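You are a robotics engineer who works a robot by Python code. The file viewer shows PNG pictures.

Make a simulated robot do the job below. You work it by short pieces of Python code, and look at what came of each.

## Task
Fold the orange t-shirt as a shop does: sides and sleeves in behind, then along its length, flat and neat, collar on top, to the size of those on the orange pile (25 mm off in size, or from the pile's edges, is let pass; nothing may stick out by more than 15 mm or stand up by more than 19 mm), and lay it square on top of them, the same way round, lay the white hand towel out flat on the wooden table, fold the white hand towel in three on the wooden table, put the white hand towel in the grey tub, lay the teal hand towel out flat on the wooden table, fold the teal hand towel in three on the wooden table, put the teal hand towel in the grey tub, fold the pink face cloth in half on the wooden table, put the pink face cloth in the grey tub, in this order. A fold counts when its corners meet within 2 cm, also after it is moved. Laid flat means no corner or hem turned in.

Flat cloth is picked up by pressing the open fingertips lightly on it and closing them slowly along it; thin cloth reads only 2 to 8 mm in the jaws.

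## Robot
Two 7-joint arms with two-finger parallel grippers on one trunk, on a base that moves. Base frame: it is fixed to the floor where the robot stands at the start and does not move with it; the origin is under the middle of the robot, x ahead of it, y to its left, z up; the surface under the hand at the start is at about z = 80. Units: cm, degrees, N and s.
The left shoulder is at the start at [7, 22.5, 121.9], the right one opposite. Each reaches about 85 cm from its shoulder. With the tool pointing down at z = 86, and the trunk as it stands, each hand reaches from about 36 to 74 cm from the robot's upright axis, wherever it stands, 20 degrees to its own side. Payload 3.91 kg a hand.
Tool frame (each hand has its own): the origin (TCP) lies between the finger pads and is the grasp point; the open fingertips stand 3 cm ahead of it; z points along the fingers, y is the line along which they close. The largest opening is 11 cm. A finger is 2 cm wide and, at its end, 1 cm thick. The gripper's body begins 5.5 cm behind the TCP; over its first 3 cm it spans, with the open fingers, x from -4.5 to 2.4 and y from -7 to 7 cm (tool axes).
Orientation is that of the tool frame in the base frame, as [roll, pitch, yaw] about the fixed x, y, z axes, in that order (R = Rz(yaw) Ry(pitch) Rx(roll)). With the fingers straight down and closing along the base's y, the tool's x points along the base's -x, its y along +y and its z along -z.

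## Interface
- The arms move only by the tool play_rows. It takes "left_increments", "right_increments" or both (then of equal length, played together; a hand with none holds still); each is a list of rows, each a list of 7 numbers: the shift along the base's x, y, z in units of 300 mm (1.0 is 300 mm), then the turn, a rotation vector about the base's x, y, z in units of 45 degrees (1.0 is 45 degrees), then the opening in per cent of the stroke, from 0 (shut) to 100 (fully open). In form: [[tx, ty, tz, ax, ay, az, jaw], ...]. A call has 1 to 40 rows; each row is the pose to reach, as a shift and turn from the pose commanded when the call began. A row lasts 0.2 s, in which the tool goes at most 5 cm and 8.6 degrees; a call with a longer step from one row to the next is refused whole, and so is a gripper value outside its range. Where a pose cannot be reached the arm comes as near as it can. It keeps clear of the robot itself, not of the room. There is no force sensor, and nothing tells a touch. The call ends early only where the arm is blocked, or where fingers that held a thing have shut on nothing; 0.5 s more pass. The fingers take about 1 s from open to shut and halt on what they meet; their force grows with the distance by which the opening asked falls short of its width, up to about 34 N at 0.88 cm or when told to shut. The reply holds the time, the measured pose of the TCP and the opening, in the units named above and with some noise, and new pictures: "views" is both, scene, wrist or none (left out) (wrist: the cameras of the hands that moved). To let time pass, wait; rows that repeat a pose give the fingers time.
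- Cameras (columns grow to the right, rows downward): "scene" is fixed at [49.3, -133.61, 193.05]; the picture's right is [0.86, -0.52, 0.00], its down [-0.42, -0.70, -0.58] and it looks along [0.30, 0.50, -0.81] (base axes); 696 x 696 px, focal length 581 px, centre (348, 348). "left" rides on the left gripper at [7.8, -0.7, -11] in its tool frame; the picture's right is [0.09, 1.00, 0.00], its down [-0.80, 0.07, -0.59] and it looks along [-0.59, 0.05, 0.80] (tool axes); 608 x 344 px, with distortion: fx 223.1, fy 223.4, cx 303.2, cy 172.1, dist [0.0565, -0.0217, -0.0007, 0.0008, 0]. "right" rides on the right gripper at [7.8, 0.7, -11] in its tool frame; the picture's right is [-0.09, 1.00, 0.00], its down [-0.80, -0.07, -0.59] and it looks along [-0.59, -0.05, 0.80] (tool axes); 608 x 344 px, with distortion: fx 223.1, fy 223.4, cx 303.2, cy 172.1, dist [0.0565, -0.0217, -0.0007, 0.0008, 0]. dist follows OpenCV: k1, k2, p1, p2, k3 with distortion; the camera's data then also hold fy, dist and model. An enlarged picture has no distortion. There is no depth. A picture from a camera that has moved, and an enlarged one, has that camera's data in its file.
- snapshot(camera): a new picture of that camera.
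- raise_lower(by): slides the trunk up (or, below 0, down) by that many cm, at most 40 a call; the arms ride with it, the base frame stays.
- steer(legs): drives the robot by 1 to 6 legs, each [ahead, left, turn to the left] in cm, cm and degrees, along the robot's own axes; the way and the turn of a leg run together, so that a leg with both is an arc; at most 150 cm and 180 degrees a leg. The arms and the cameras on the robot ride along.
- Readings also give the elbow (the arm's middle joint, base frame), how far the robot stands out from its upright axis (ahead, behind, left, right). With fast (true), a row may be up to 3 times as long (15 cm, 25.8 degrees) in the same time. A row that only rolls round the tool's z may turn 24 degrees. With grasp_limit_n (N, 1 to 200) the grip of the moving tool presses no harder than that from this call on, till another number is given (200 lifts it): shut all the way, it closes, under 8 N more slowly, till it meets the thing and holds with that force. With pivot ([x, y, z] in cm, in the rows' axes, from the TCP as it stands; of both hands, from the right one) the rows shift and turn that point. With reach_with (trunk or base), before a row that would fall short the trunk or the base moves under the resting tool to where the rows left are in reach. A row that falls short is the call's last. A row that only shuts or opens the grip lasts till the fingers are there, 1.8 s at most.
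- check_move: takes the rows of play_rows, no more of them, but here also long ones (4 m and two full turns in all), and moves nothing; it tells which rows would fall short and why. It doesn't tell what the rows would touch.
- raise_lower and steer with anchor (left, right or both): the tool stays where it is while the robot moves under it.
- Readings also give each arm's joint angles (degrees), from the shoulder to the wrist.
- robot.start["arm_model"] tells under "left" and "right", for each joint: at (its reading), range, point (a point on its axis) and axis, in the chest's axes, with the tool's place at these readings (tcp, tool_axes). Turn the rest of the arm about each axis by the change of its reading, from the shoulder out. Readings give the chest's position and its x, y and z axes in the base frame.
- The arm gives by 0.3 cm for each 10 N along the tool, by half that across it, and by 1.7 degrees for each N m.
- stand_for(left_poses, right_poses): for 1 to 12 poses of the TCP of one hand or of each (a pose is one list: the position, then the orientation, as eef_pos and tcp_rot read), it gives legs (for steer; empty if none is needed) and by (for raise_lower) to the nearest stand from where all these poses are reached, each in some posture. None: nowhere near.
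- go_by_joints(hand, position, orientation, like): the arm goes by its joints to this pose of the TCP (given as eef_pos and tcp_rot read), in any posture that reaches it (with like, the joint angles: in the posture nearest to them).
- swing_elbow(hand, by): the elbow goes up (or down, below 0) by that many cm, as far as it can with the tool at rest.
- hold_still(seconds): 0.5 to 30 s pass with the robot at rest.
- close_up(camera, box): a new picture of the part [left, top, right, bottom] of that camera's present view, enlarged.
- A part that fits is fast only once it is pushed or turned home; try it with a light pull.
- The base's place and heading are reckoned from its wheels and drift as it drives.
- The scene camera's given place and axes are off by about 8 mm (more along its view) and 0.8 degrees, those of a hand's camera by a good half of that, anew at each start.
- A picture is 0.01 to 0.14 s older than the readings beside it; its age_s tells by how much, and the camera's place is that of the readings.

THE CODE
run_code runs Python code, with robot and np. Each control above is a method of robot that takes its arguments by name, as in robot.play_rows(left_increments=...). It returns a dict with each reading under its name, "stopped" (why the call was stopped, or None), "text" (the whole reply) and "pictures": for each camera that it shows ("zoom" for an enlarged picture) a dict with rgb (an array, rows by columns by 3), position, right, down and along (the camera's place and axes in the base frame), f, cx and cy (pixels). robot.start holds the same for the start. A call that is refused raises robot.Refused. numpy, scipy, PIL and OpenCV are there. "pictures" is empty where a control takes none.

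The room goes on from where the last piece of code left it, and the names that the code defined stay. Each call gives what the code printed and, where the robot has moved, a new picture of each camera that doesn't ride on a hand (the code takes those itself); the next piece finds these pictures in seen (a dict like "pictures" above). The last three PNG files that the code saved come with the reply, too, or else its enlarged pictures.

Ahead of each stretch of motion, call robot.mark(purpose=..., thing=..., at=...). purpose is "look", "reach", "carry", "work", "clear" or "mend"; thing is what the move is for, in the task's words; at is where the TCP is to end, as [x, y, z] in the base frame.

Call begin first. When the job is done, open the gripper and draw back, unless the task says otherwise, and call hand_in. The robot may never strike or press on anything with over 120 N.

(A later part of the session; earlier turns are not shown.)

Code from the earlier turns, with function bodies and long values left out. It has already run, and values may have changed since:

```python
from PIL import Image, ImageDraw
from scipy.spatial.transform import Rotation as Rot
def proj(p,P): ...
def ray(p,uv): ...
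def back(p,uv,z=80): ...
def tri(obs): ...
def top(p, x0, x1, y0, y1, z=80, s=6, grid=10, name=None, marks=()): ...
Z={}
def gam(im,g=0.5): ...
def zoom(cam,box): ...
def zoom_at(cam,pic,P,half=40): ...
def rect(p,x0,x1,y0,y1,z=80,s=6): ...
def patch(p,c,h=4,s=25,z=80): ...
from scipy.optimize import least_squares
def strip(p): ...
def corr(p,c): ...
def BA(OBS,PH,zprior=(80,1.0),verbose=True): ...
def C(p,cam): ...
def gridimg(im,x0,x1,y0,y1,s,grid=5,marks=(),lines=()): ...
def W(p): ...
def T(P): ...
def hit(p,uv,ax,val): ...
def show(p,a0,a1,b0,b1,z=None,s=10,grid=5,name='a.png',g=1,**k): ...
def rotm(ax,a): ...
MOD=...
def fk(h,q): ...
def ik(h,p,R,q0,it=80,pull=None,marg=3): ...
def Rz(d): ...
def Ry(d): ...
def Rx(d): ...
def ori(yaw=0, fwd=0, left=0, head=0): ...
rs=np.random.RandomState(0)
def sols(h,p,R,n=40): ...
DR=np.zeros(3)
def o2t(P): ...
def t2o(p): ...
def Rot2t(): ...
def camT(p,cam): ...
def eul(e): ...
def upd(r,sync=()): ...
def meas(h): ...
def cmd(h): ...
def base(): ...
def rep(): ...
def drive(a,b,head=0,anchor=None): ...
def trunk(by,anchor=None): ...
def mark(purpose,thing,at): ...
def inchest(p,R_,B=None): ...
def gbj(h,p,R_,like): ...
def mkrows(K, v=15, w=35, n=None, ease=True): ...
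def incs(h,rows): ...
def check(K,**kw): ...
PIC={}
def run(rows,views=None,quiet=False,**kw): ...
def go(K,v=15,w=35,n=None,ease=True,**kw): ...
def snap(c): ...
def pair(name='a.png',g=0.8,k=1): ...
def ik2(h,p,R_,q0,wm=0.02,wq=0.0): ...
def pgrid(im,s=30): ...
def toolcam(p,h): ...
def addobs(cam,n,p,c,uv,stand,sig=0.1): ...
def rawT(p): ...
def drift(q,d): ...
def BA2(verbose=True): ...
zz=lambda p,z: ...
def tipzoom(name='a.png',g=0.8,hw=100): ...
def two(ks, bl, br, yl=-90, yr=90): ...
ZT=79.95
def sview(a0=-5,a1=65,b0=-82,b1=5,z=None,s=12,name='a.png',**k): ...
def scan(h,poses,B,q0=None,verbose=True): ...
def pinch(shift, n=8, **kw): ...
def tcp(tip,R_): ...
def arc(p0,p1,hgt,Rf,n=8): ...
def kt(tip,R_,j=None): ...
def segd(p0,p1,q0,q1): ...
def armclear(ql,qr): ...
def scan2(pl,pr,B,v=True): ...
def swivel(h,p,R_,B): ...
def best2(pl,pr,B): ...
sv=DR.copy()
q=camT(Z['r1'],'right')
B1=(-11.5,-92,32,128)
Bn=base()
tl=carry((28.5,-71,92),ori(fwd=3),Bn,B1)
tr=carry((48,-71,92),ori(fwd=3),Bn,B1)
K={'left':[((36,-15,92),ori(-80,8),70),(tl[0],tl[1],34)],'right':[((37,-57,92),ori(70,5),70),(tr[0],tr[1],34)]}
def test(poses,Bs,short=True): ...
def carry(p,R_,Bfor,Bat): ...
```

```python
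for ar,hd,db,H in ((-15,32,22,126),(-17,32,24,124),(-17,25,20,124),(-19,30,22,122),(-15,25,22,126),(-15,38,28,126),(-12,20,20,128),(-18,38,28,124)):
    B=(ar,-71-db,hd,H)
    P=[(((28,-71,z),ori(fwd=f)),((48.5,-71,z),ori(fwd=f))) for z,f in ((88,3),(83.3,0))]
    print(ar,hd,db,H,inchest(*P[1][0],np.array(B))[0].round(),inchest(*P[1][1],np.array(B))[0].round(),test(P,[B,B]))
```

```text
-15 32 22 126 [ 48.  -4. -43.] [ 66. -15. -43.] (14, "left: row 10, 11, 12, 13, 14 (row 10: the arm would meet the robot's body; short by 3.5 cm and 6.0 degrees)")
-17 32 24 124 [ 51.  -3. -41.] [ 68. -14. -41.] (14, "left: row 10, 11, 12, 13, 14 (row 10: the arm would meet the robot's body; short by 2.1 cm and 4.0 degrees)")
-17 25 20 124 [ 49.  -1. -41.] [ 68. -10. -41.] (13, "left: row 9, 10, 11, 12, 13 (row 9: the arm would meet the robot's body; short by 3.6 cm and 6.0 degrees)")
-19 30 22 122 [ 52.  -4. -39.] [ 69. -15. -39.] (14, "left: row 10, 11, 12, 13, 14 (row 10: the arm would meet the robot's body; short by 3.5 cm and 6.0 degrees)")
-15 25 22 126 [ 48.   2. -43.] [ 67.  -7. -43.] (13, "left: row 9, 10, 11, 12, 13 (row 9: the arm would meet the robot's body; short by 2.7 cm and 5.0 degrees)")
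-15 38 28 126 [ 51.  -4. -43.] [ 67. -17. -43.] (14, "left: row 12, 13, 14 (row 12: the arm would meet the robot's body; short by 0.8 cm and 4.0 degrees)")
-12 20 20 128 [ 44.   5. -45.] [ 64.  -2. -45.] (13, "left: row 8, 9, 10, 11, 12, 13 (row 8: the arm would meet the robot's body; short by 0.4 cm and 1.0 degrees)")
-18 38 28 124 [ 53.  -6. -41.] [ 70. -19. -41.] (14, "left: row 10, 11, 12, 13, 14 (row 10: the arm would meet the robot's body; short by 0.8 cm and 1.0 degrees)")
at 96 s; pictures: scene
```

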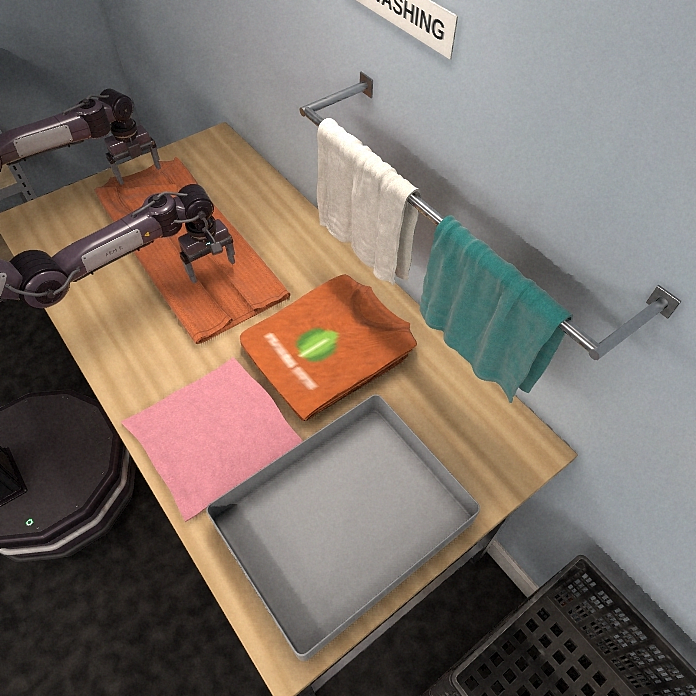

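```python
import re
def rf(p,R_):
    B=base();M=Rz(B[2]);return M@np.array(p,float)+np.array([B[0],B[1],B[3]]),M@R_
def chk(K,**kw):
    rows=mkrows(K,v=20,w=60); n=len(next(iter(rows.values()))); idx=np.unique(np.linspace(0,n-1,min(n,40)).round().astype(int))
    t=robot.check_move(**{h+'_increments':incs(h,[rows[h][i] for i in idx]) for h in rows})['text']
    return n,re.sub(r'; (another|with reach|no ).*?\)',')',t).replace('\n',' | ').replace(' hand would fall short','')
far=rf((50,-50,-36),ori(60))
for tgt in ((48,-4,-43),(48,5,-43),(44,5,-45),(55,-4,-43),(48,-15,-43)):
    print(tgt,'alone',chk({'left':[rf((55,22,-36),ori(-70)),rf(tgt,ori(-32))]}),'R away',chk({'left':[rf((55,22,-36),ori(-70)),rf(tgt,ori(-32))],'right':[far,far]}))
```

```text
(48, -4, -43) alone (13, "left: row 10, 11, 12, 13 (row 10: the arm would meet the robot's body; short by 1.4 cm and 2.0 degrees)") R away (19, "left: row 17, 18, 19 (row 17: the arm would meet the robot's body; short by 3.7 cm and 4.0 degrees)")
(48, 5, -43) alone (11, "left: row 10, 11 (row 10: the arm would meet the robot's body; short by 3.0 cm and 5.0 degrees)") R away (17, "left: row 16, 17 (row 16: the arm would meet the robot's body; short by 1.2 cm and 2.0 degrees)")
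(44, 5, -45) alone (12, "left: row 10, 11, 12 (row 10: the arm would meet the robot's body; short by 1.3 cm and 2.0 degrees)") R away (17, "left: row 16, 17 (row 16: the arm would meet the robot's body; short by 2.2 cm and 3.0 degrees)")
(55, -4, -43) alone (13, "left: row 11, 12, 13 (row 11: the arm would meet the robot's body; short by 0.9 cm and 1.0 degrees)") R away (18, "left: row 16, 17, 18 (row 16: the arm would meet the robot's body; short by 0.9 cm and 1.0 degrees)")
(48, -15, -43) alone (16, "left: row 11, 12, 13, 14, 15, 16 (row 11: the arm would meet the robot's body; short by 1.0 cm and 1.0 degrees)") R away (21, "left: row 18, 19, 20, 21 (row 18: the arm would meet the robot's body; short by 4.1 cm and 3.0 degrees)")
at 96 s; pictures: scene
```

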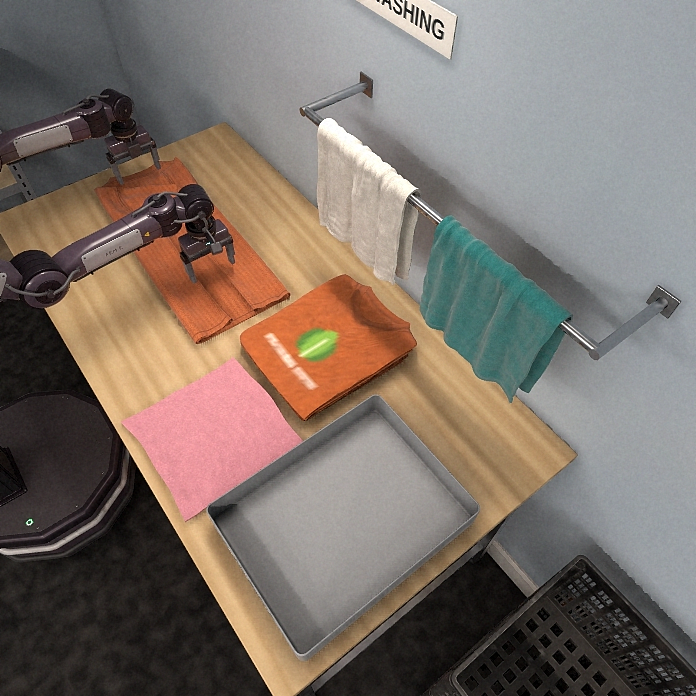

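```python
B1=(-12.5,-93,32,128)
for z,f in ((93,5),(83.3,0)):
    print('z',z)
    for h,a in (('left',28.3),('right',48.3)):
        for q,mg in sorted(swivel(h,(a,-71,z),ori(fwd=f),B1),key=lambda s:s[0][1]): print(h,q.round().astype(int),round(mg),fk(h,q)[2][3].round())
```

```text
z 93
left [  14  -20  -16   91  -43 -110   29] 3 [ 15.  12. -27.]
left [  14  -16  -22   92  -29 -108   20] 7 [ 15.  14. -27.]
left [  14  -13  -27   93  -15 -108   11] 7 [ 16.  15. -28.]
left [  15  -10  -32   94    0 -107    1] 8 [ 16.  16. -28.]
left [  17   -7  -37   93   14 -107   -8] 8 [ 17.  18. -28.]
left [  20   -5  -41   92   28 -108  -17] 7 [ 18.  18. -27.]
left [  23   -4  -46   91   42 -110  -26] 5 [ 20.  19. -27.]
left [  27   -2  -52   88   56 -112  -35] 3 [ 22.  20. -26.]
right [ 52 -13 -14  40  79 -90 -28] 5 [ 31. -15. -16.]
right [ 49  -9 -20  46  70 -95 -17] 14 [ 30. -17. -18.]
right [ 46  -7 -21  52  58 -98  -6] 16 [ 29. -18. -19.]
right [ 43  -5 -20  57  46 -99   6] 16 [ 28. -19. -20.]
right [ 41  -5  -2  60 -36 -99  72] 16 [ 28. -20. -21.]
right [ 44  -5   0  56 -49 -99  83] 16 [ 29. -20. -20.]
right [ 40  -5  -5  62 -22 -99  61] 16 [ 27. -20. -22.]
right [ 41  -4 -18  60  33 -99  17] 16 [ 28. -19. -21.]
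right [ 39  -4  -8  64  -9 -99  50] 16 [ 27. -20. -22.]
right [ 39  -4 -12  64   5 -99  39] 16 [ 27. -20. -22.]
right [ 39  -4 -15  63  19 -99  28] 16 [ 27. -20. -22.]
right [ 47  -4   1  51 -61 -97  95] 18 [ 30. -20. -19.]
right [ 51  -3   0  44 -72 -94 106] 12 [ 31. -21. -17.]
right [ 55   0  -6  38 -80 -88 116] 4 [ 33. -22. -15.]
z 83.3
left [ 25 -15 -44  63  78 -97 -64] 6 [ 20.  13. -25.]
left [ 26 -15 -15  62 -81 -97  70] 3 [ 21.  14. -25.]
left [ 22 -15 -16  67 -69 -97  58] 8 [ 19.  15. -26.]
left [ 19 -14 -18  71 -57 -97  46] 9 [ 18.  15. -27.]
left [ 22 -13 -44  68  66 -97 -53] 10 [ 19.  15. -26.]
left [ 17 -12 -21  74 -43 -97  35] 11 [ 17.  15. -27.]
left [ 16 -11 -24  77 -30 -97  24] 12 [ 17.  16. -28.]
left [ 20 -11 -43  72  53 -97 -41] 12 [ 18.  16. -27.]
left [ 15 -10 -28  78 -16 -97  13] 13 [ 16.  16. -28.]
left [ 18 -10 -41  75  40 -97 -30] 13 [ 17.  16. -27.]
left [ 15 -10 -31  79  -2 -97   3] 13 [ 16.  17. -28.]
left [ 17  -9 -38  77  26 -97 -19] 14 [ 17.  17. -28.]
left [ 16  -9 -35  78  12 -97  -8] 14 [ 16.  17. -28.]
right [ 58 -16  15  19  57 -64 -17] 7 [ 32. -14. -14.]
right [ 52 -15   6  26  51 -72 -10] 8 [ 31. -15. -16.]
right [ 48 -13  -1  33  43 -78   0] 10 [ 30. -16. -18.]
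right [ 44 -11  -5  38  32 -82  11] 12 [ 29. -17. -20.]
right [ 42  -9  -6  42  20 -85  23] 14 [ 28. -18. -20.]
right [ 41  -7  -7  44   7 -86  35] 16 [ 28. -19. -21.]
right [ 41  -5  -6  44  -7 -86  47] 18 [ 28. -19. -21.]
right [ 43  -4  -6  42 -20 -85  59] 19 [ 29. -20. -20.]
right [ 45  -2  -7  38 -32 -82  71] 21 [ 29. -21. -20.]
right [ 65  -1 -35   9 -60 -54 103] 7 [ 35. -21. -11.]
right [ 49   0 -11  33 -43 -78  82] 23 [ 31. -22. -18.]
right [ 54   1 -17  26 -52 -72  92] 24 [ 32. -22. -16.]
right [ 59   1 -25  18 -57 -63  99] 16 [ 33. -22. -14.]
at 96 s; pictures: none, as the robot has not moved
```

```python
def fams(h,p,R_,n=30):
    m=MOD[h];out=[]
    for i in range(n):
        lo,hi=m['rng'].T;q0=rs.uniform(lo,hi)
        def f(q):
            x,Rx_,P,A=fk(h,q);d=np.minimum(q-lo,hi-q)
            return np.r_[x-p,20*Rot.from_matrix(Rx_@R_.T).as_rotvec(),0.02*np.maximum(0,35-d)**2/150]
        s=least_squares(f,q0,bounds=(lo,hi),max_nfev=80);q=s.x
        if np.linalg.norm(s.fun[:6])<0.1 and all(abs(q-o[0]).max()>25 for o in out): out.append((q,np.min(np.minimum(q-lo,hi-q)),fk(h,q)[2][3]))
    return sorted(out,key=lambda o:-o[1])
for h,p,yaw in (('left',(46,-3,-44.7),-32),('left',(46,-3,-33),-32),('left',(46,10,-44.7),-15),('left',(55,0,-44.7),-32),('right',(62,-13,-44.7),-32),('right',(62,-3,-38),0)):
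    print(h,p)
    for q,mg,el in fams(h,np.array(p,float),ori(yaw))[:5]: print('    ',q.round().astype(int),round(mg),el.round())
```

```text
left (46, -3, -44.7)
     [  82   -1 -117   70  -62    2  131] 22 [36. 20. -5.]
     [ 15  -9 -36  79  16 -97 -11] 14 [ 16.  17. -28.]
left (46, -3, -33)
     [ 104    0 -121   85  -60   16  144] 23 [36. 21.  6.]
     [  21   -9  -36   92   13 -115   -7] 0 [ 19.  17. -27.]
left (46, 10, -44.7)
     [  86   21 -120   87  -58   -2  141] 26 [35. 32. -3.]
     [   7    0  -23   92   16 -100   -8] 15 [ 12.  22. -30.]
left (55, 0, -44.7)
     [  80   -6 -120   45  -62   13  115] 17 [36. 18. -6.]
     [ 40  -9 -19  46 -60 -84  49] 14 [ 27.  17. -21.]
right (62, -13, -44.7)
     [ 50   1 -14  33 -55 -76  94] 24 [ 31. -22. -18.]
     [  76   -2 -120   22  -65   21  155] 17 [ 36. -19.  -8.]
     [ 75 -16 114  21  65  20 -70] 7 [ 35. -16.  -8.]
right (62, -3, -38)
     [ 56  -9 -13  30 -59 -84  74] 14 [ 32. -17. -15.]
     [  85  -14 -134   26  -63   36  140] 9 [ 35. -14.  -4.]
     [ 81 -20 126  13  69  35 -93] 3 [ 35. -13.  -6.]
at 96 s; pictures: none, as the robot has not moved
```

```python
B1=(-12.5,-93,32,128);Bn=base()
tl=carry((28.3,-71,94),ori(fwd=0),B1,Bn);tr=carry((48.3,-71,94),ori(fwd=4),B1,Bn)
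K={'left':[((38.5,-14,92),ori(-88,4),60),((35,-17,95),ori(-80,8),34)],'right':[((37.5,-57.5,92),ori(70,4),60),(tr[0],tr[1],34)]}
r=check(K,v=20,w=60)
if 'short' not in r['text']:
    mark('reach','orange t-shirt',(28.3,-71,94))
    r=go(K,v=20,w=60)
    r=gbj('left',tl[0],tl[1],[100,0,-120,82,-60,13,140])
    pair('b.png');sview(15,60,-82,2,z=ZT+1)
```

```text
check 13 right hand would fall short: row 10, 11, 12, 13 (row 10: the arm would meet the robot's body; short by 0.2 cm and 5.0 degrees; another posture of the arm reaches the last pose; with reach_with the robot looks for a place from which the rows are in reach)
at 96 s; pictures: scene
```

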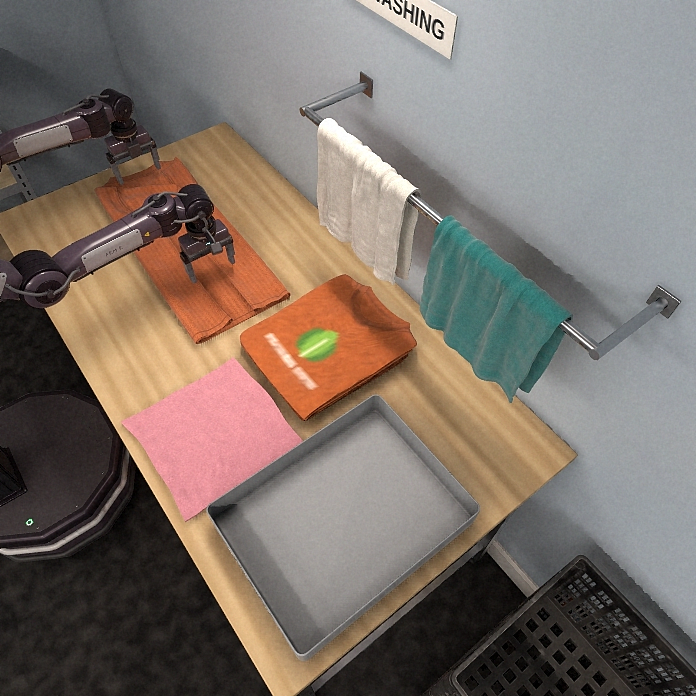

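```python
tr=carry((48.3,-71,94),ori(180,fwd=4),B1,Bn)
K={'left':[((38.5,-14,92),ori(-88,4),60),((35,-17,95),ori(-80,8),34)],'right':[((37.5,-57.5,92),ori(110,4),60),(tr[0],tr[1],34)]}
K2={'right':K['right']+[carry((48.3,-71,83.3),ori(180),B1,Bn),carry((48.3,-69,96),ori(180,fwd=5),B1,Bn),carry((50.5,-72,85),ori(180,fwd=5,left=-15),B1,Bn)]}
print(chk(K2))
r=check(K,v=20,w=60)
if 'short' not in r['text']:
    mark('reach','orange t-shirt',(28.3,-71,94))
    r=go(K,v=20,w=60)
    r=gbj('left',tl[0],tl[1],[100,0,-120,82,-60,13,140])
    pair('b.png');sview(15,60,-82,2,z=ZT+1)
```

```text
(16, 'every row is in reach')
check 7 every row is in reach
Traceback (most recent call last):
  File "code54", line 9, in <module>
    r=go(K,v=20,w=60)
  File "code13", line 84, in go
    def go(K,v=15,w=35,n=None,ease=True,**kw): return run(mkrows(K,v,w,n,ease),**kw)
                                                      ~~~^^^^^^^^^^^^^^^^^^^^^^^^^^^
  File "code13", line 76, in run
    r=robot.play_rows(**a,**kw); upd(r)
Refused: row 3 steps farther than a row can; nothing moved
at 96 s; pictures: scene
```

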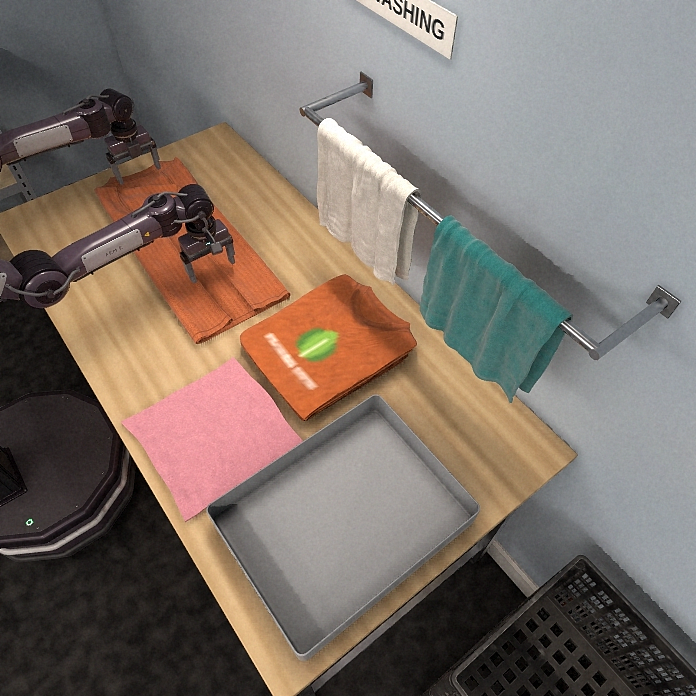

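```python
r=go(K,v=20,w=38)
r=gbj('left',tl[0],tl[1],[100,0,-120,82,-60,13,140])
pair('b.png');sview(15,60,-82,2,z=ZT+1)
```

```text
t 99.0 stopped None base [-27.2 -41.   -0.1 128. ]
  left [ 34.94 -17.06  95.07] err [-0.06 -0.06  0.07] 0.4 z [ 0.13  0.   -0.99] x [-0.17  0.98 -0.02] w 3.64 q [  32    3   -6   78   23 -103  -98] el [ -2. -17. 104.]
  right [ 35.82 -54.75  94.04] err [-0.13 -0.04  0.09] 0.3 z [ 0.06 -0.03 -1.  ] x [ 0.84 -0.53  0.07] w 3.88 q [  37   -5   -7   68  -12 -103 -128] el [ -0. -61. 106.]
t 104.6 stopped None base [-27.2 -41.   -0.1 127.9]
  left [ 19.04 -44.02  94.02] err [0. 0. 0.] 0.0 z [-0. -0. -1.] x [-0.84  0.54  0.  ] w 3.64 q [  99    3 -116   86  -65   11  141] el [ 10. -19. 132.]
  right [ 35.82 -54.83  94.01] err [-0.13 -0.12  0.06] 0.4 z [ 0.06 -0.03 -1.  ] x [ 0.84 -0.53  0.07] w 3.88 q [  37   -5   -7   68  -12 -103 -128] el [ -0. -61. 106.]
at 105 s; pictures: scene, b.png, a.png
```

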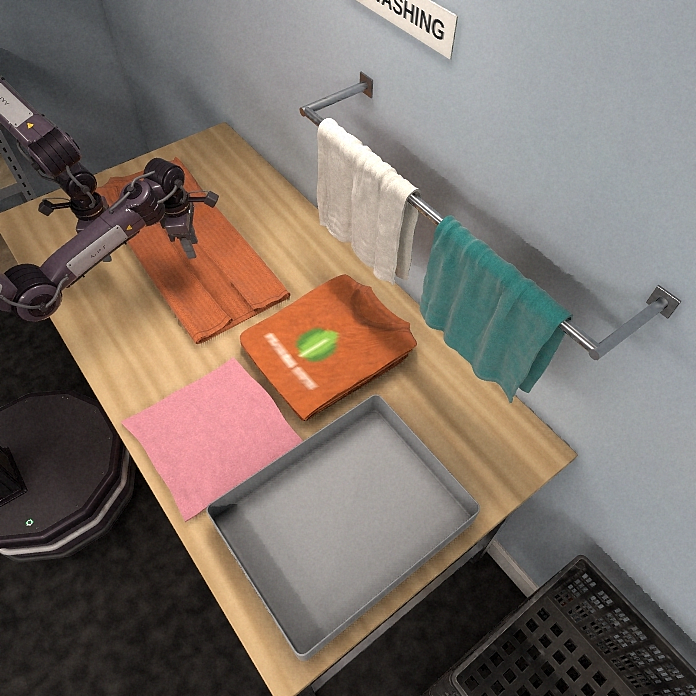

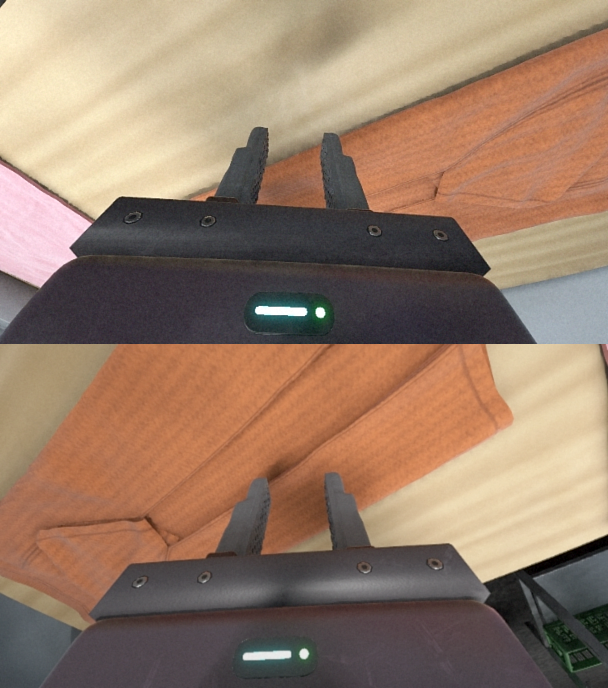

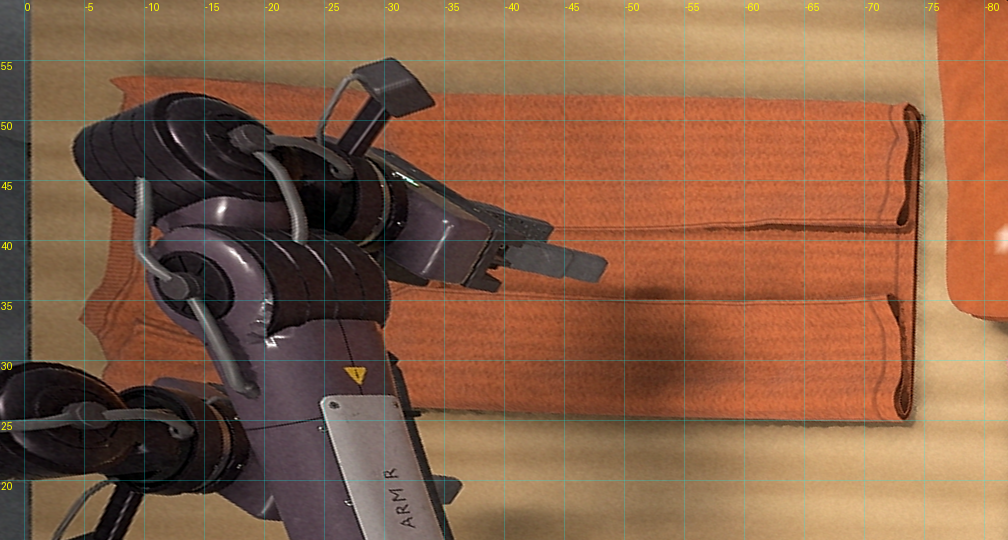

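```python
Bn=base();B2=(-12.5,-40,32,128);B3=(-12.5,-32,32,128)
def kk(a,a2,y): return [carry((a,-71,83.3),ori(y),B1,Bn),carry((a,-68,90),ori(y,fwd=2),B1,Bn),carry((a,-64,96),ori(y,fwd=5),B1,Bn),carry((a2,-13.5,91),ori(y,fwd=5,left=-6),B3,Bn),carry((a2,-10.7,85),ori(y,fwd=5,left=-15),B3,Bn),carry((a2,-7,85),ori(y,fwd=5,left=0),B3,Bn)]
print(chk({'left':kk(28.3,30.5,0),'right':kk(48.3,50.5,180)}))
mark('reach','orange t-shirt',(15.8,-71,94))
r=drive(-25,-93,32)
z=zoom('scene',[0,330,300,630]);Image.fromarray(gam(z['rgb'],.7)).save('a.png')
```

```text
(15, 'every row is in reach')
t 108.3 stopped None base [-24.5 -93.   31.7 127.9]
  left [ 15.73 -71.08  93.97] err [0. 0. 0.] 0.0 z [-0.  0. -1.] x [-1. -0.  0.] w 3.64 q [  99    3 -116   86  -65   11  142] el [ -5. -55. 132.]
  right [ 35.66 -71.25  94.  ] err [0. 0. 0.] 0.0 z [ 0.07  0.   -1.  ] x [ 1.   -0.01  0.07] w 3.88 q [  37   -5   -7   68  -12 -103 -128] el [  8. -95. 105.]
at 108 s; pictures: scene, a.png
```

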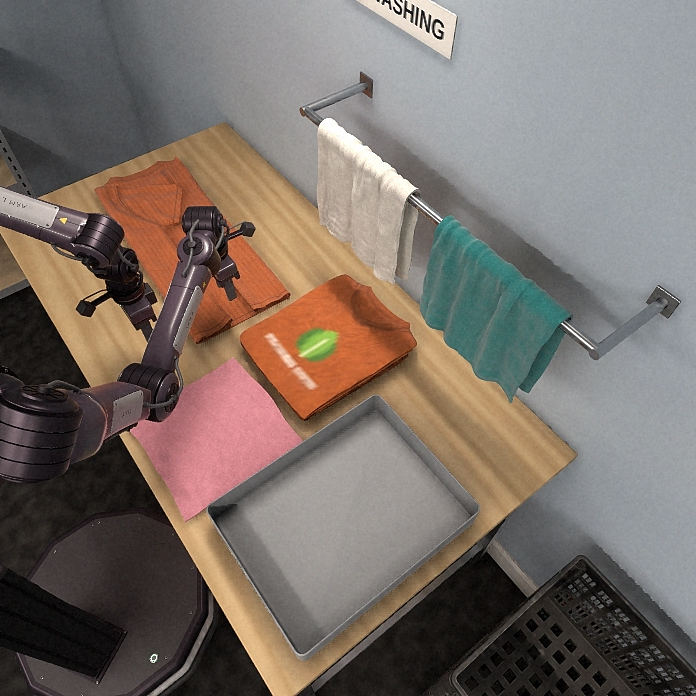

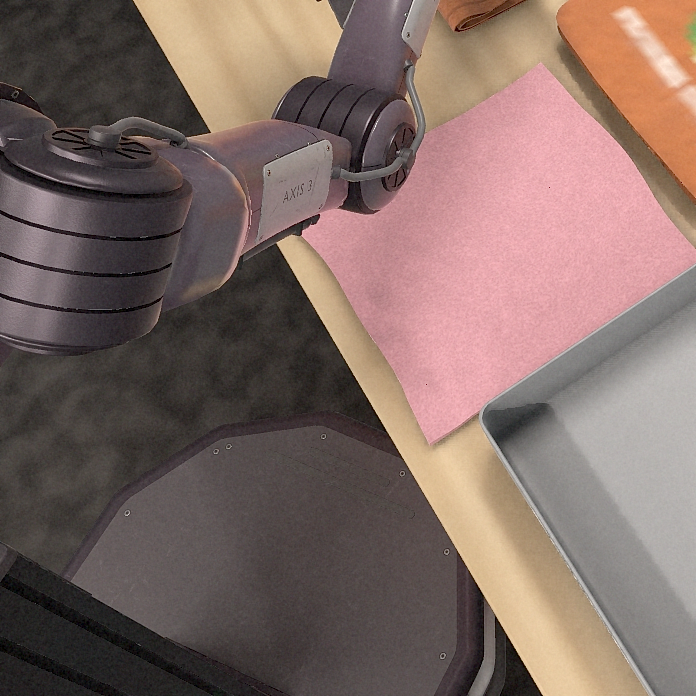

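```python
mark('reach','orange t-shirt',(28.3,-71,94))
r=drive(-12.3,-93,32)
snap('left');snap('right');zs=zoom('scene',[120,230,330,440])
ims=[show(camT(p,c),18,58,-88,-58,z=ZT+.8,s=14,name=None,g=.8) for p,c in ((zs,'scene'),(PIC['left'],'left'),(PIC['right'],'right'))]
Image.fromarray(np.hstack([np.array(i) for i in ims])).save('a.png')
pair('b.png')
```

```text
t 110.3 stopped None base [-12.9 -92.8  32.4 127.9]
  left [ 27.71 -70.7   93.94] err [0. 0. 0.] 0.0 z [-0.  0. -1.] x [-1.   -0.01  0.  ] w 3.64 q [  99    3 -116   86  -65   11  142] el [  7. -54. 132.]
  right [ 47.67 -70.73  94.  ] err [0. 0. 0.] 0.0 z [ 0.07  0.   -1.  ] x [1.   0.   0.07] w 3.88 q [  37   -5   -7   68  -12 -103 -128] el [ 20. -95. 105.]
at 110 s; pictures: scene, a.png, b.png
```

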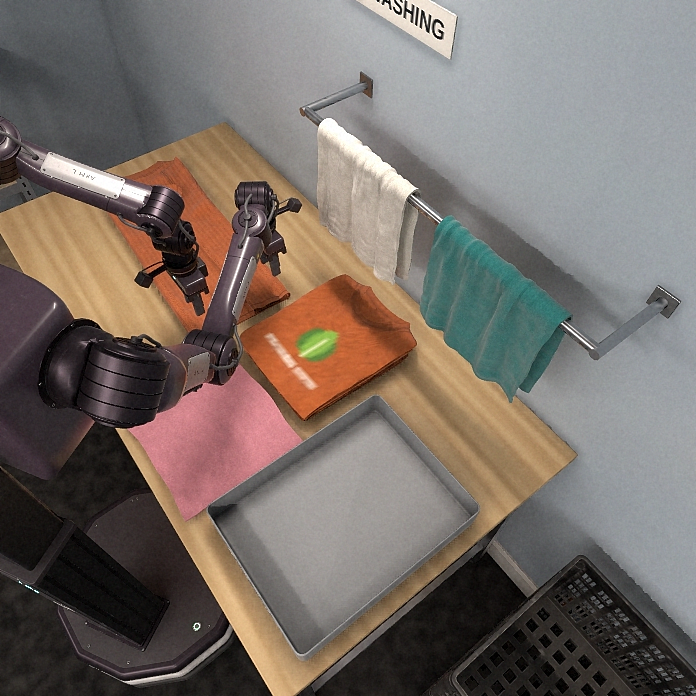

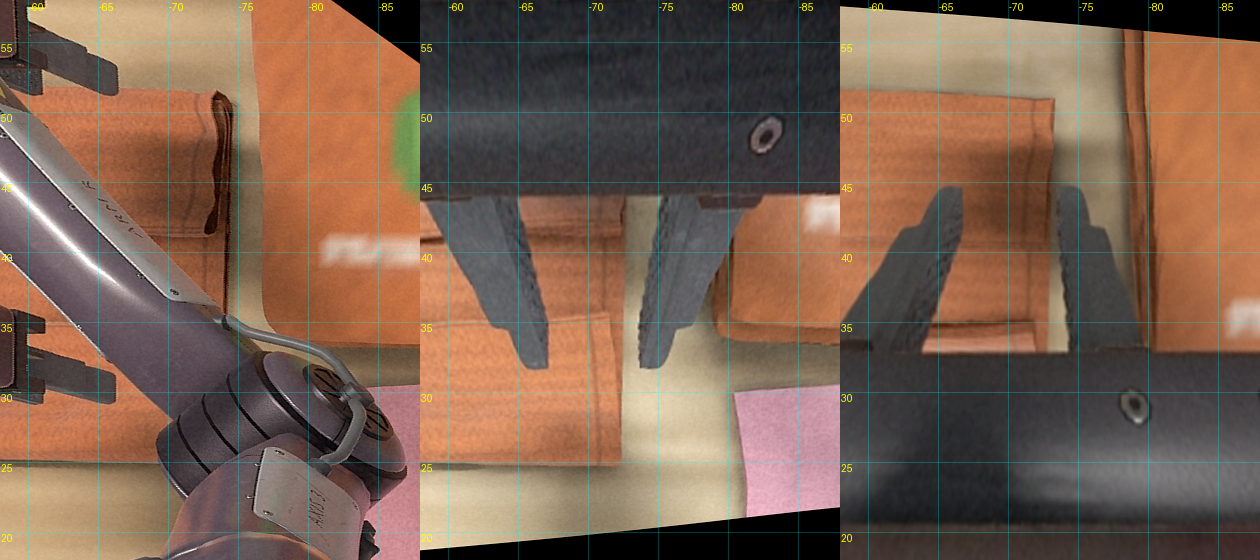

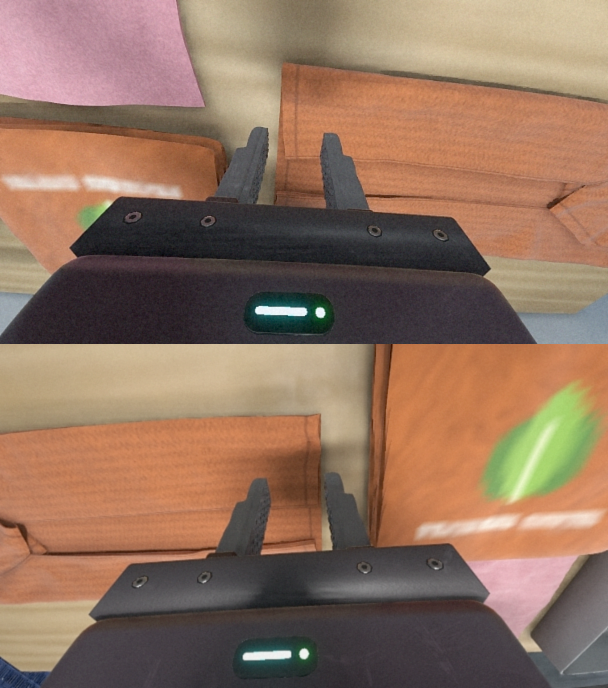

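```python
DR[:2]+=[0.2,-0.7]
mark('reach','orange t-shirt',(28.7,-70.15,83.2))
K={'left':[((28.7,-70.15,86),ori(),34),((28.7,-70.15,83.2),)],'right':[((47.8,-70.75,86),ori(180),34),((47.8,-70.75,83.2),)]}
r=check(K,v=9)
r=go(K,v=9)
tipzoom('b.png')
r=pinch({'left':(0,1.5,0),'right':(0,1.5,0)})
tipzoom()
```

```text
check 9 every row is in reach
t 112.7 stopped None base [-12.7 -93.5  32.4 128. ]
  left [ 28.72 -70.15  83.48] err [ 0.02 -0.    0.28] 0.2 z [-0.  0. -1.] x [-1.  0.  0.] w 3.64 q [  87   -2 -124   72  -57    7  135] el [  8. -57. 125.]
  right [ 47.82 -70.65  83.48] err [0.02 0.1  0.28] 0.3 z [ 0.01 -0.   -1.  ] x [ 1.   -0.    0.01] w 3.77 q [  40   -5   -7   47  -12  -87 -127] el [ 21. -95. 106.]
t 115.3 stopped None base [-12.7 -93.5  32.4 128. ]
  left [ 28.75 -68.81  83.45] err [ 0.05 -0.16  0.25] 0.3 z [ 0.   -0.01 -1.  ] x [-1. -0.  0.] w 0.44 q [  87    0 -124   72  -56    7  133] el [  8. -56. 125.]
  right [ 47.91 -69.25  83.58] err [ 0.11 -0.    0.38] 0.4 z [ 0.   -0.01 -1.  ] x [ 1. -0.  0.] w 0.85 q [  43   -6   -8   42  -11  -85 -127] el [ 22. -94. 108.]
at 115 s; pictures: scene, b.png, a.png
```

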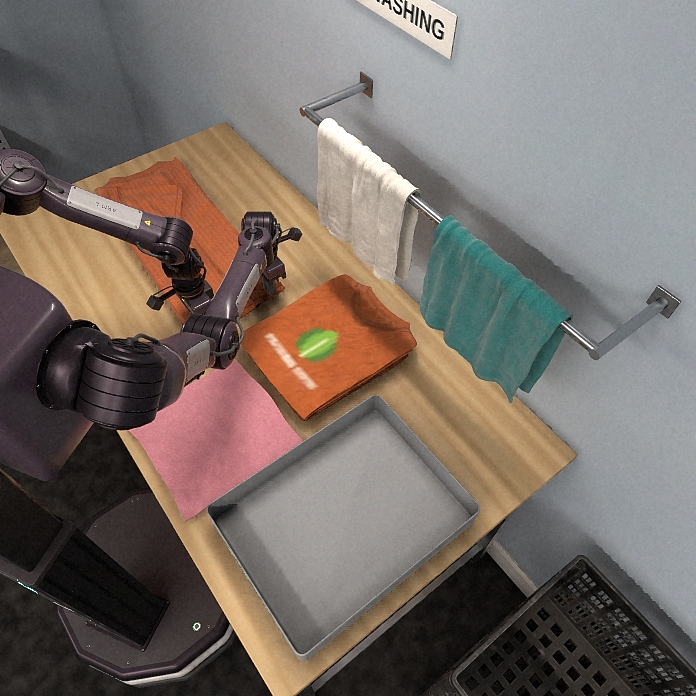

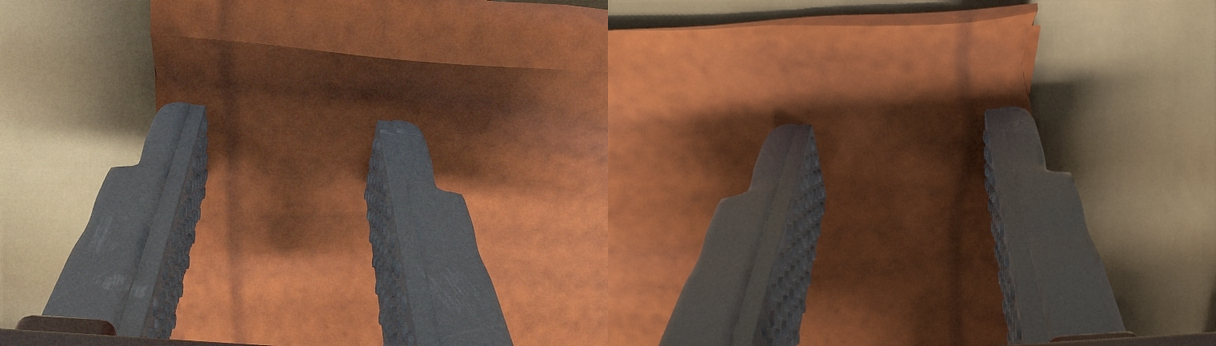

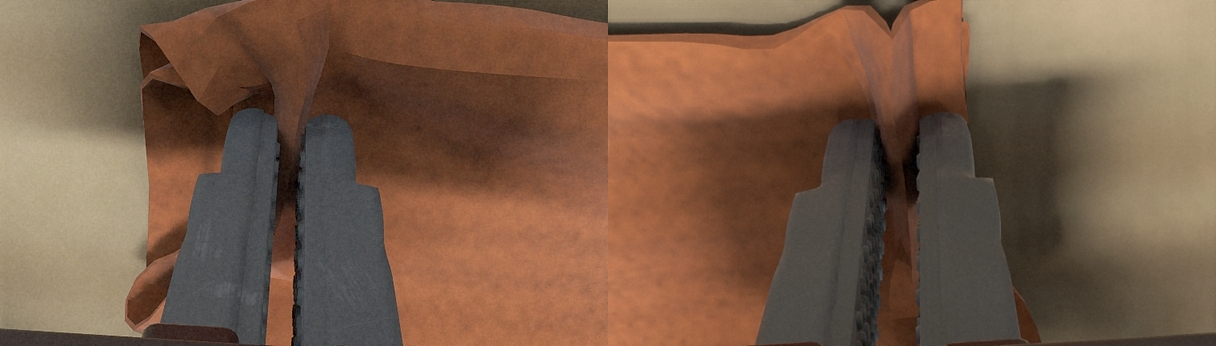

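```python
mark('mend','orange t-shirt',(28.7,-69.8,83))
p,R_=cmd('left')
rows=[(p+np.array([0,-1.5,0.15])*np.clip((i+0.3)/6,0,1),R_,34*min(1,(i+1)/6)) for i in range(7)]
r=run({'left':rows})
z=zoom('left',[200,80,400,193]);a=gam(z['rgb'],.8)
r=go({'left':[((28.9,-69.95,84.4),None,38),((29.0,-69.75,84.4),None,42),((29.0,-69.75,82.98),None,42)]},n=7)
z=zoom('left',[200,80,400,193]);Image.fromarray(np.hstack([a,gam(z['rgb'],.8)])).save('a.png')
```

```text
t 117.1 stopped None base [-12.7 -93.5  32.4 128. ]
  left [ 28.68 -70.08  83.52] err [-0.02  0.07  0.17] 0.3 z [ 0.    0.01 -1.  ] x [-1. -0. -0.] w 3.74 q [  87   -2 -123   72  -57    6  135] el [  8. -57. 125.]
  right [ 47.91 -69.2   83.57] err [0.11 0.05 0.37] 0.3 z [ 0. -0. -1.] x [ 1. -0.  0.] w 0.85 q [  43   -6   -8   42  -11  -85 -127] el [ 22. -94. 108.]
t 118.7 stopped None base [-12.7 -93.5  32.4 128. ]
  left [ 28.96 -69.75  83.41] err [-0.04 -0.    0.43] 0.2 z [-0.  0. -1.] x [-1. -0.  0.] w 4.66 q [  86   -2 -123   71  -58    7  133] el [  8. -57. 125.]
  right [ 47.86 -69.21  83.59] err [0.06 0.04 0.39] 0.3 z [ 0. -0. -1.] x [ 1. -0.  0.] w 0.85 q [  43   -6   -8   42  -11  -85 -127] el [ 22. -94. 108.]
at 119 s; pictures: scene, a.png
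```

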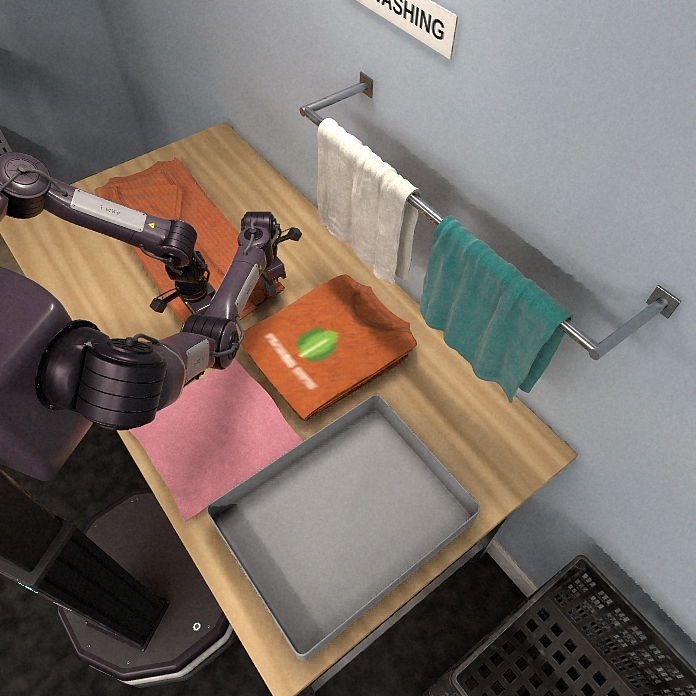

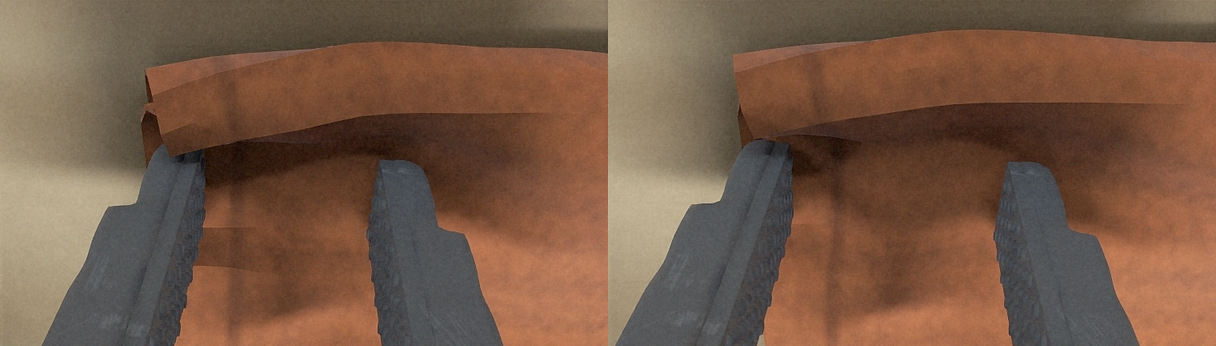

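```python
r=pinch({'left':(0,1.5,0)},n=10)
z=zoom('left',[170,60,430,207]);Image.fromarray(gam(z['rgb'],.7)).resize((1216,692),Image.BICUBIC).save('a.png')
```

```text
t 121.6 stopped None base [-12.7 -93.5  32.4 128.2]
  left [ 29.08 -68.49  83.43] err [ 0.08 -0.24  0.45] 0.4 z [ 0.   -0.01 -1.  ] x [-1.  0. -0.] w 0.58 q [  87    0 -125   71  -56    8  132] el [  8. -56. 126.]
  right [ 47.89 -69.22  83.58] err [0.09 0.03 0.38] 0.2 z [ 0. -0. -1.] x [ 1. -0.  0.] w 0.85 q [  43   -6   -8   42  -11  -85 -127] el [ 22. -94. 108.]
at 122 s; pictures: scene, a.png
```

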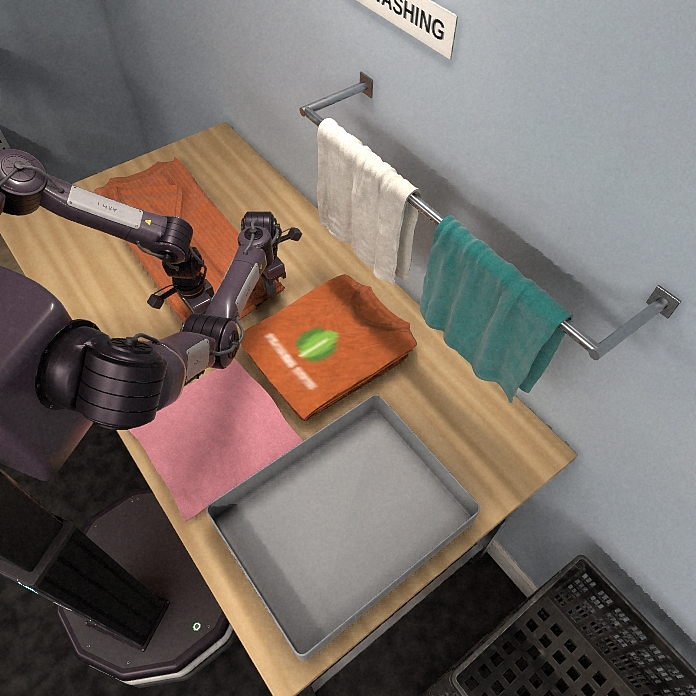

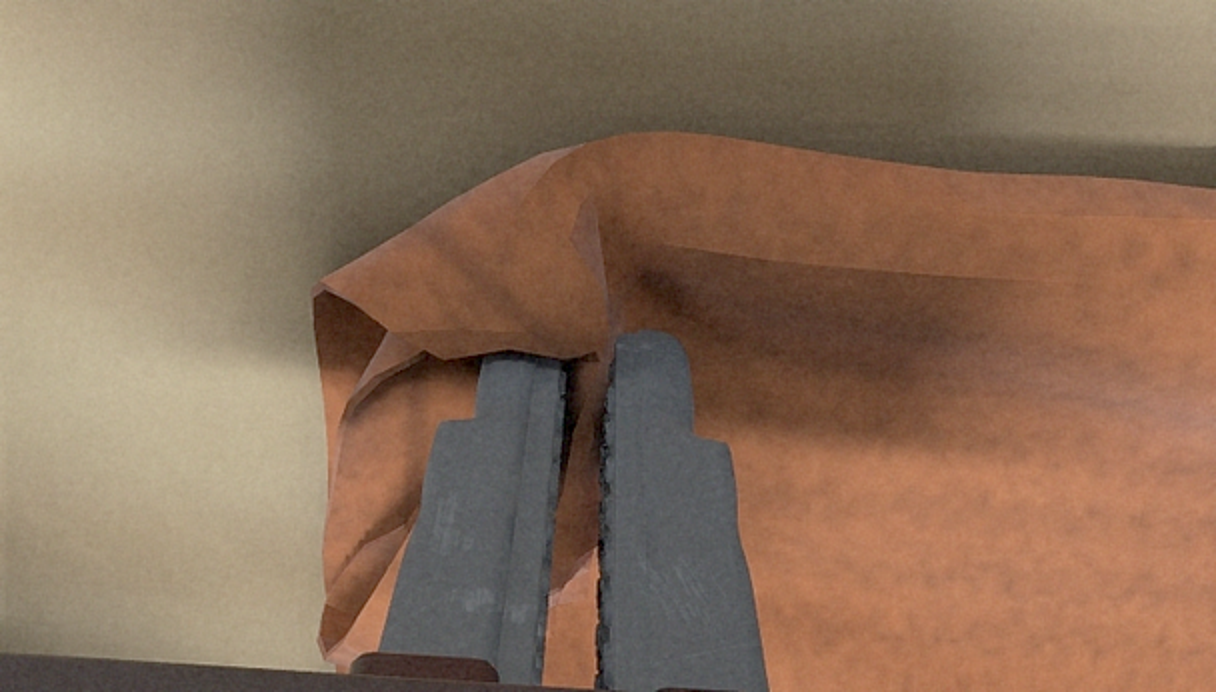

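```python
mark('work','orange t-shirt',(29,-64,96))
K={'left':[((29.0,-67.8,86),ori()),((28.9,-66.8,90),ori(fwd=2))],'right':[((47.9,-68.7,86),ori(180)),((48.0,-67.6,90),ori(180,fwd=2))]}
r=go(K,v=7)
pair('a.png',k=1.5,g=.7)
z=zoom('scene',[170,230,310,370]);Image.fromarray(gam(z['rgb'],.8)).save('b.png')
```

```text
t 124.0 stopped None base [-12.7 -93.5  32.4 127.9]
  left [ 28.84 -66.77  90.04] err [-0.06  0.03  0.04] 0.1 z [ 0.03  0.   -1.  ] x [-1.    0.   -0.03] w 0.51 q [  96    6 -121   82  -59    8  135] el [  6. -53. 130.]
  right [ 48.   -67.53  90.  ] err [ 0.    0.07 -0.  ] 0.1 z [ 0.03 -0.   -1.  ] x [ 1.   -0.    0.03] w 0.82 q [  44   -7   -8   51  -12  -94 -124] el [ 22. -94. 108.]
at 124 s; pictures: scene, a.png, b.png
```

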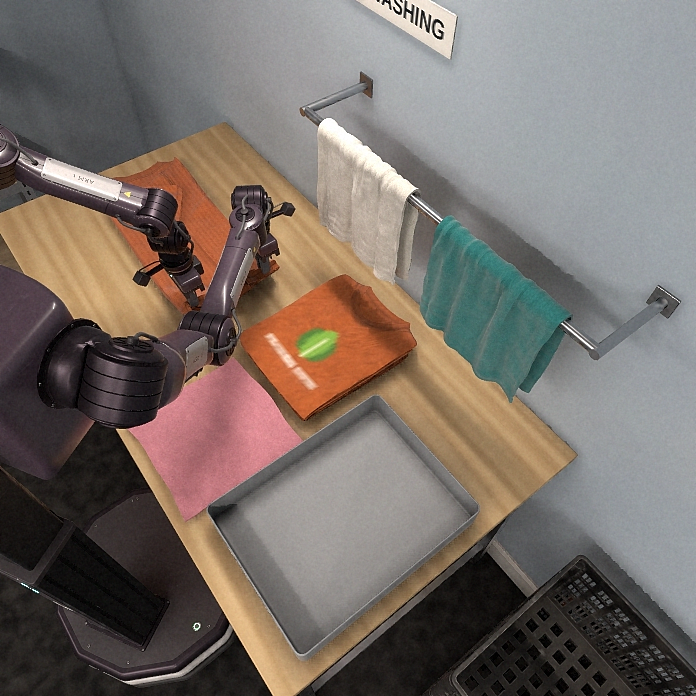

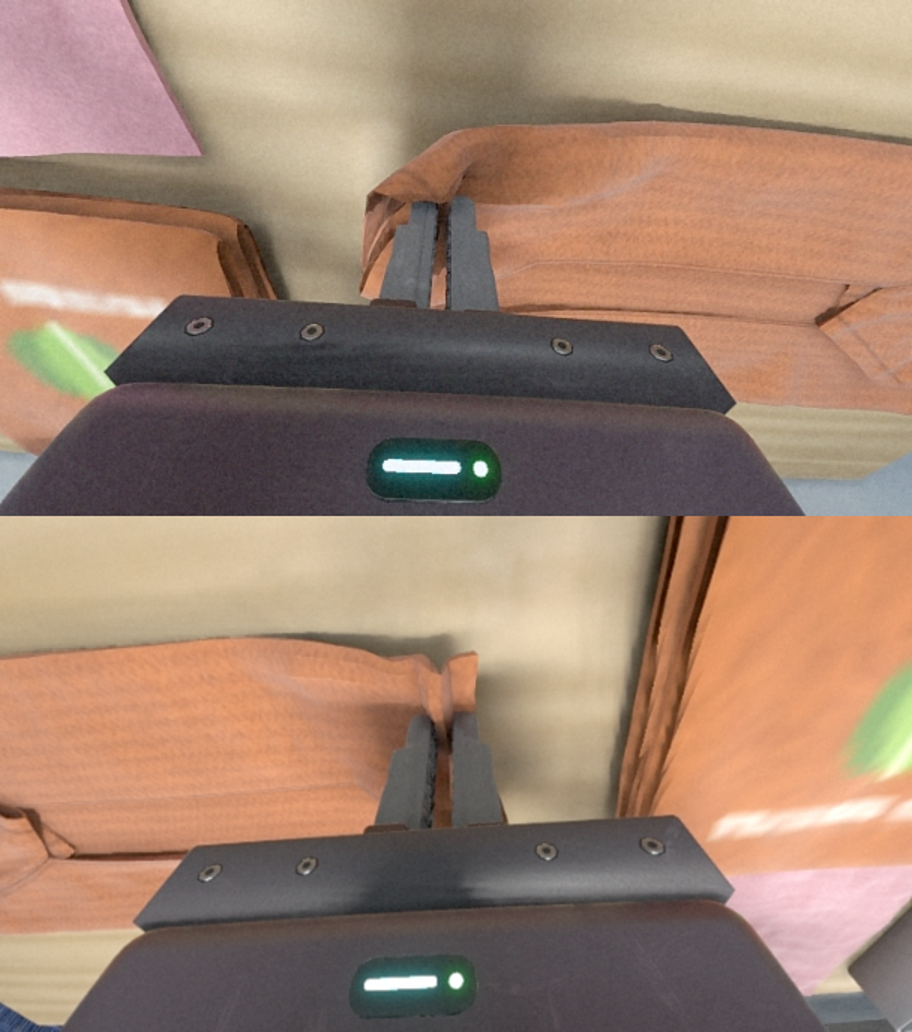

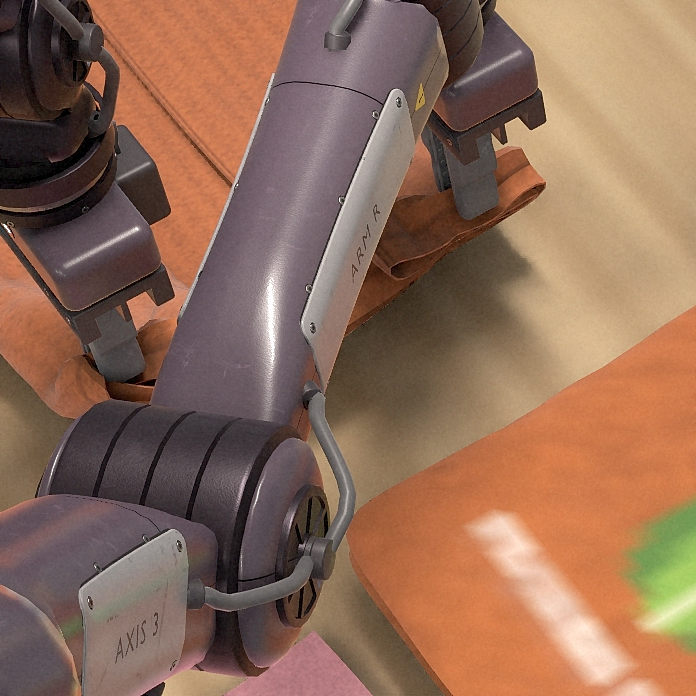

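```python
K={'left':[((29.0,-64.2,96.5),ori(fwd=6))],'right':[((48.1,-65.0,96.5),ori(180,fwd=6))]}
r=check(K,v=8)
if 'short' not in r['text']:
    mark('work','orange t-shirt',(30,-38,96.5))
    r=go(K,v=8)
    B=base();r=drive(B[0]+1.1,B[1]+25,B[2])
    pair('b.png');sview(15,60,-82,2,z=ZT+1)
```

```text
check 7 every row is in reach
t 125.9 stopped None base [-12.7 -93.5  32.4 127.8]
  left [ 28.95 -64.18  96.45] err [-0.05  0.02 -0.05] 0.2 z [ 0.1   0.   -0.99] x [-0.99 -0.   -0.1 ] w 0.51 q [ 104   14 -118   90  -61    9  135] el [  3. -51. 134.]
  right [ 48.09 -64.89  96.54] err [-0.01  0.11  0.04] 0.2 z [ 0.1   0.   -0.99] x [ 0.99 -0.    0.1 ] w 0.82 q [  48   -9  -11   55  -12  -99 -121] el [ 22. -92. 110.]
t 128.4 stopped None base [-11.1 -69.   32.  127.8]
  left [ 30.13 -39.25  96.45] err [0. 0. 0.] 0.0 z [ 0.1  -0.   -0.99] x [-0.99  0.   -0.1 ] w 0.51 q [ 104   14 -118   90  -61    9  135] el [  4. -26. 134.]
  right [ 49.28 -40.    96.53] err [0. 0. 0.] 0.0 z [ 0.1   0.   -0.99] x [ 0.99 -0.    0.1 ] w 0.82 q [  48   -9  -11   55  -12  -99 -121] el [ 24. -67. 110.]
at 128 s; pictures: scene, b.png, a.png
```

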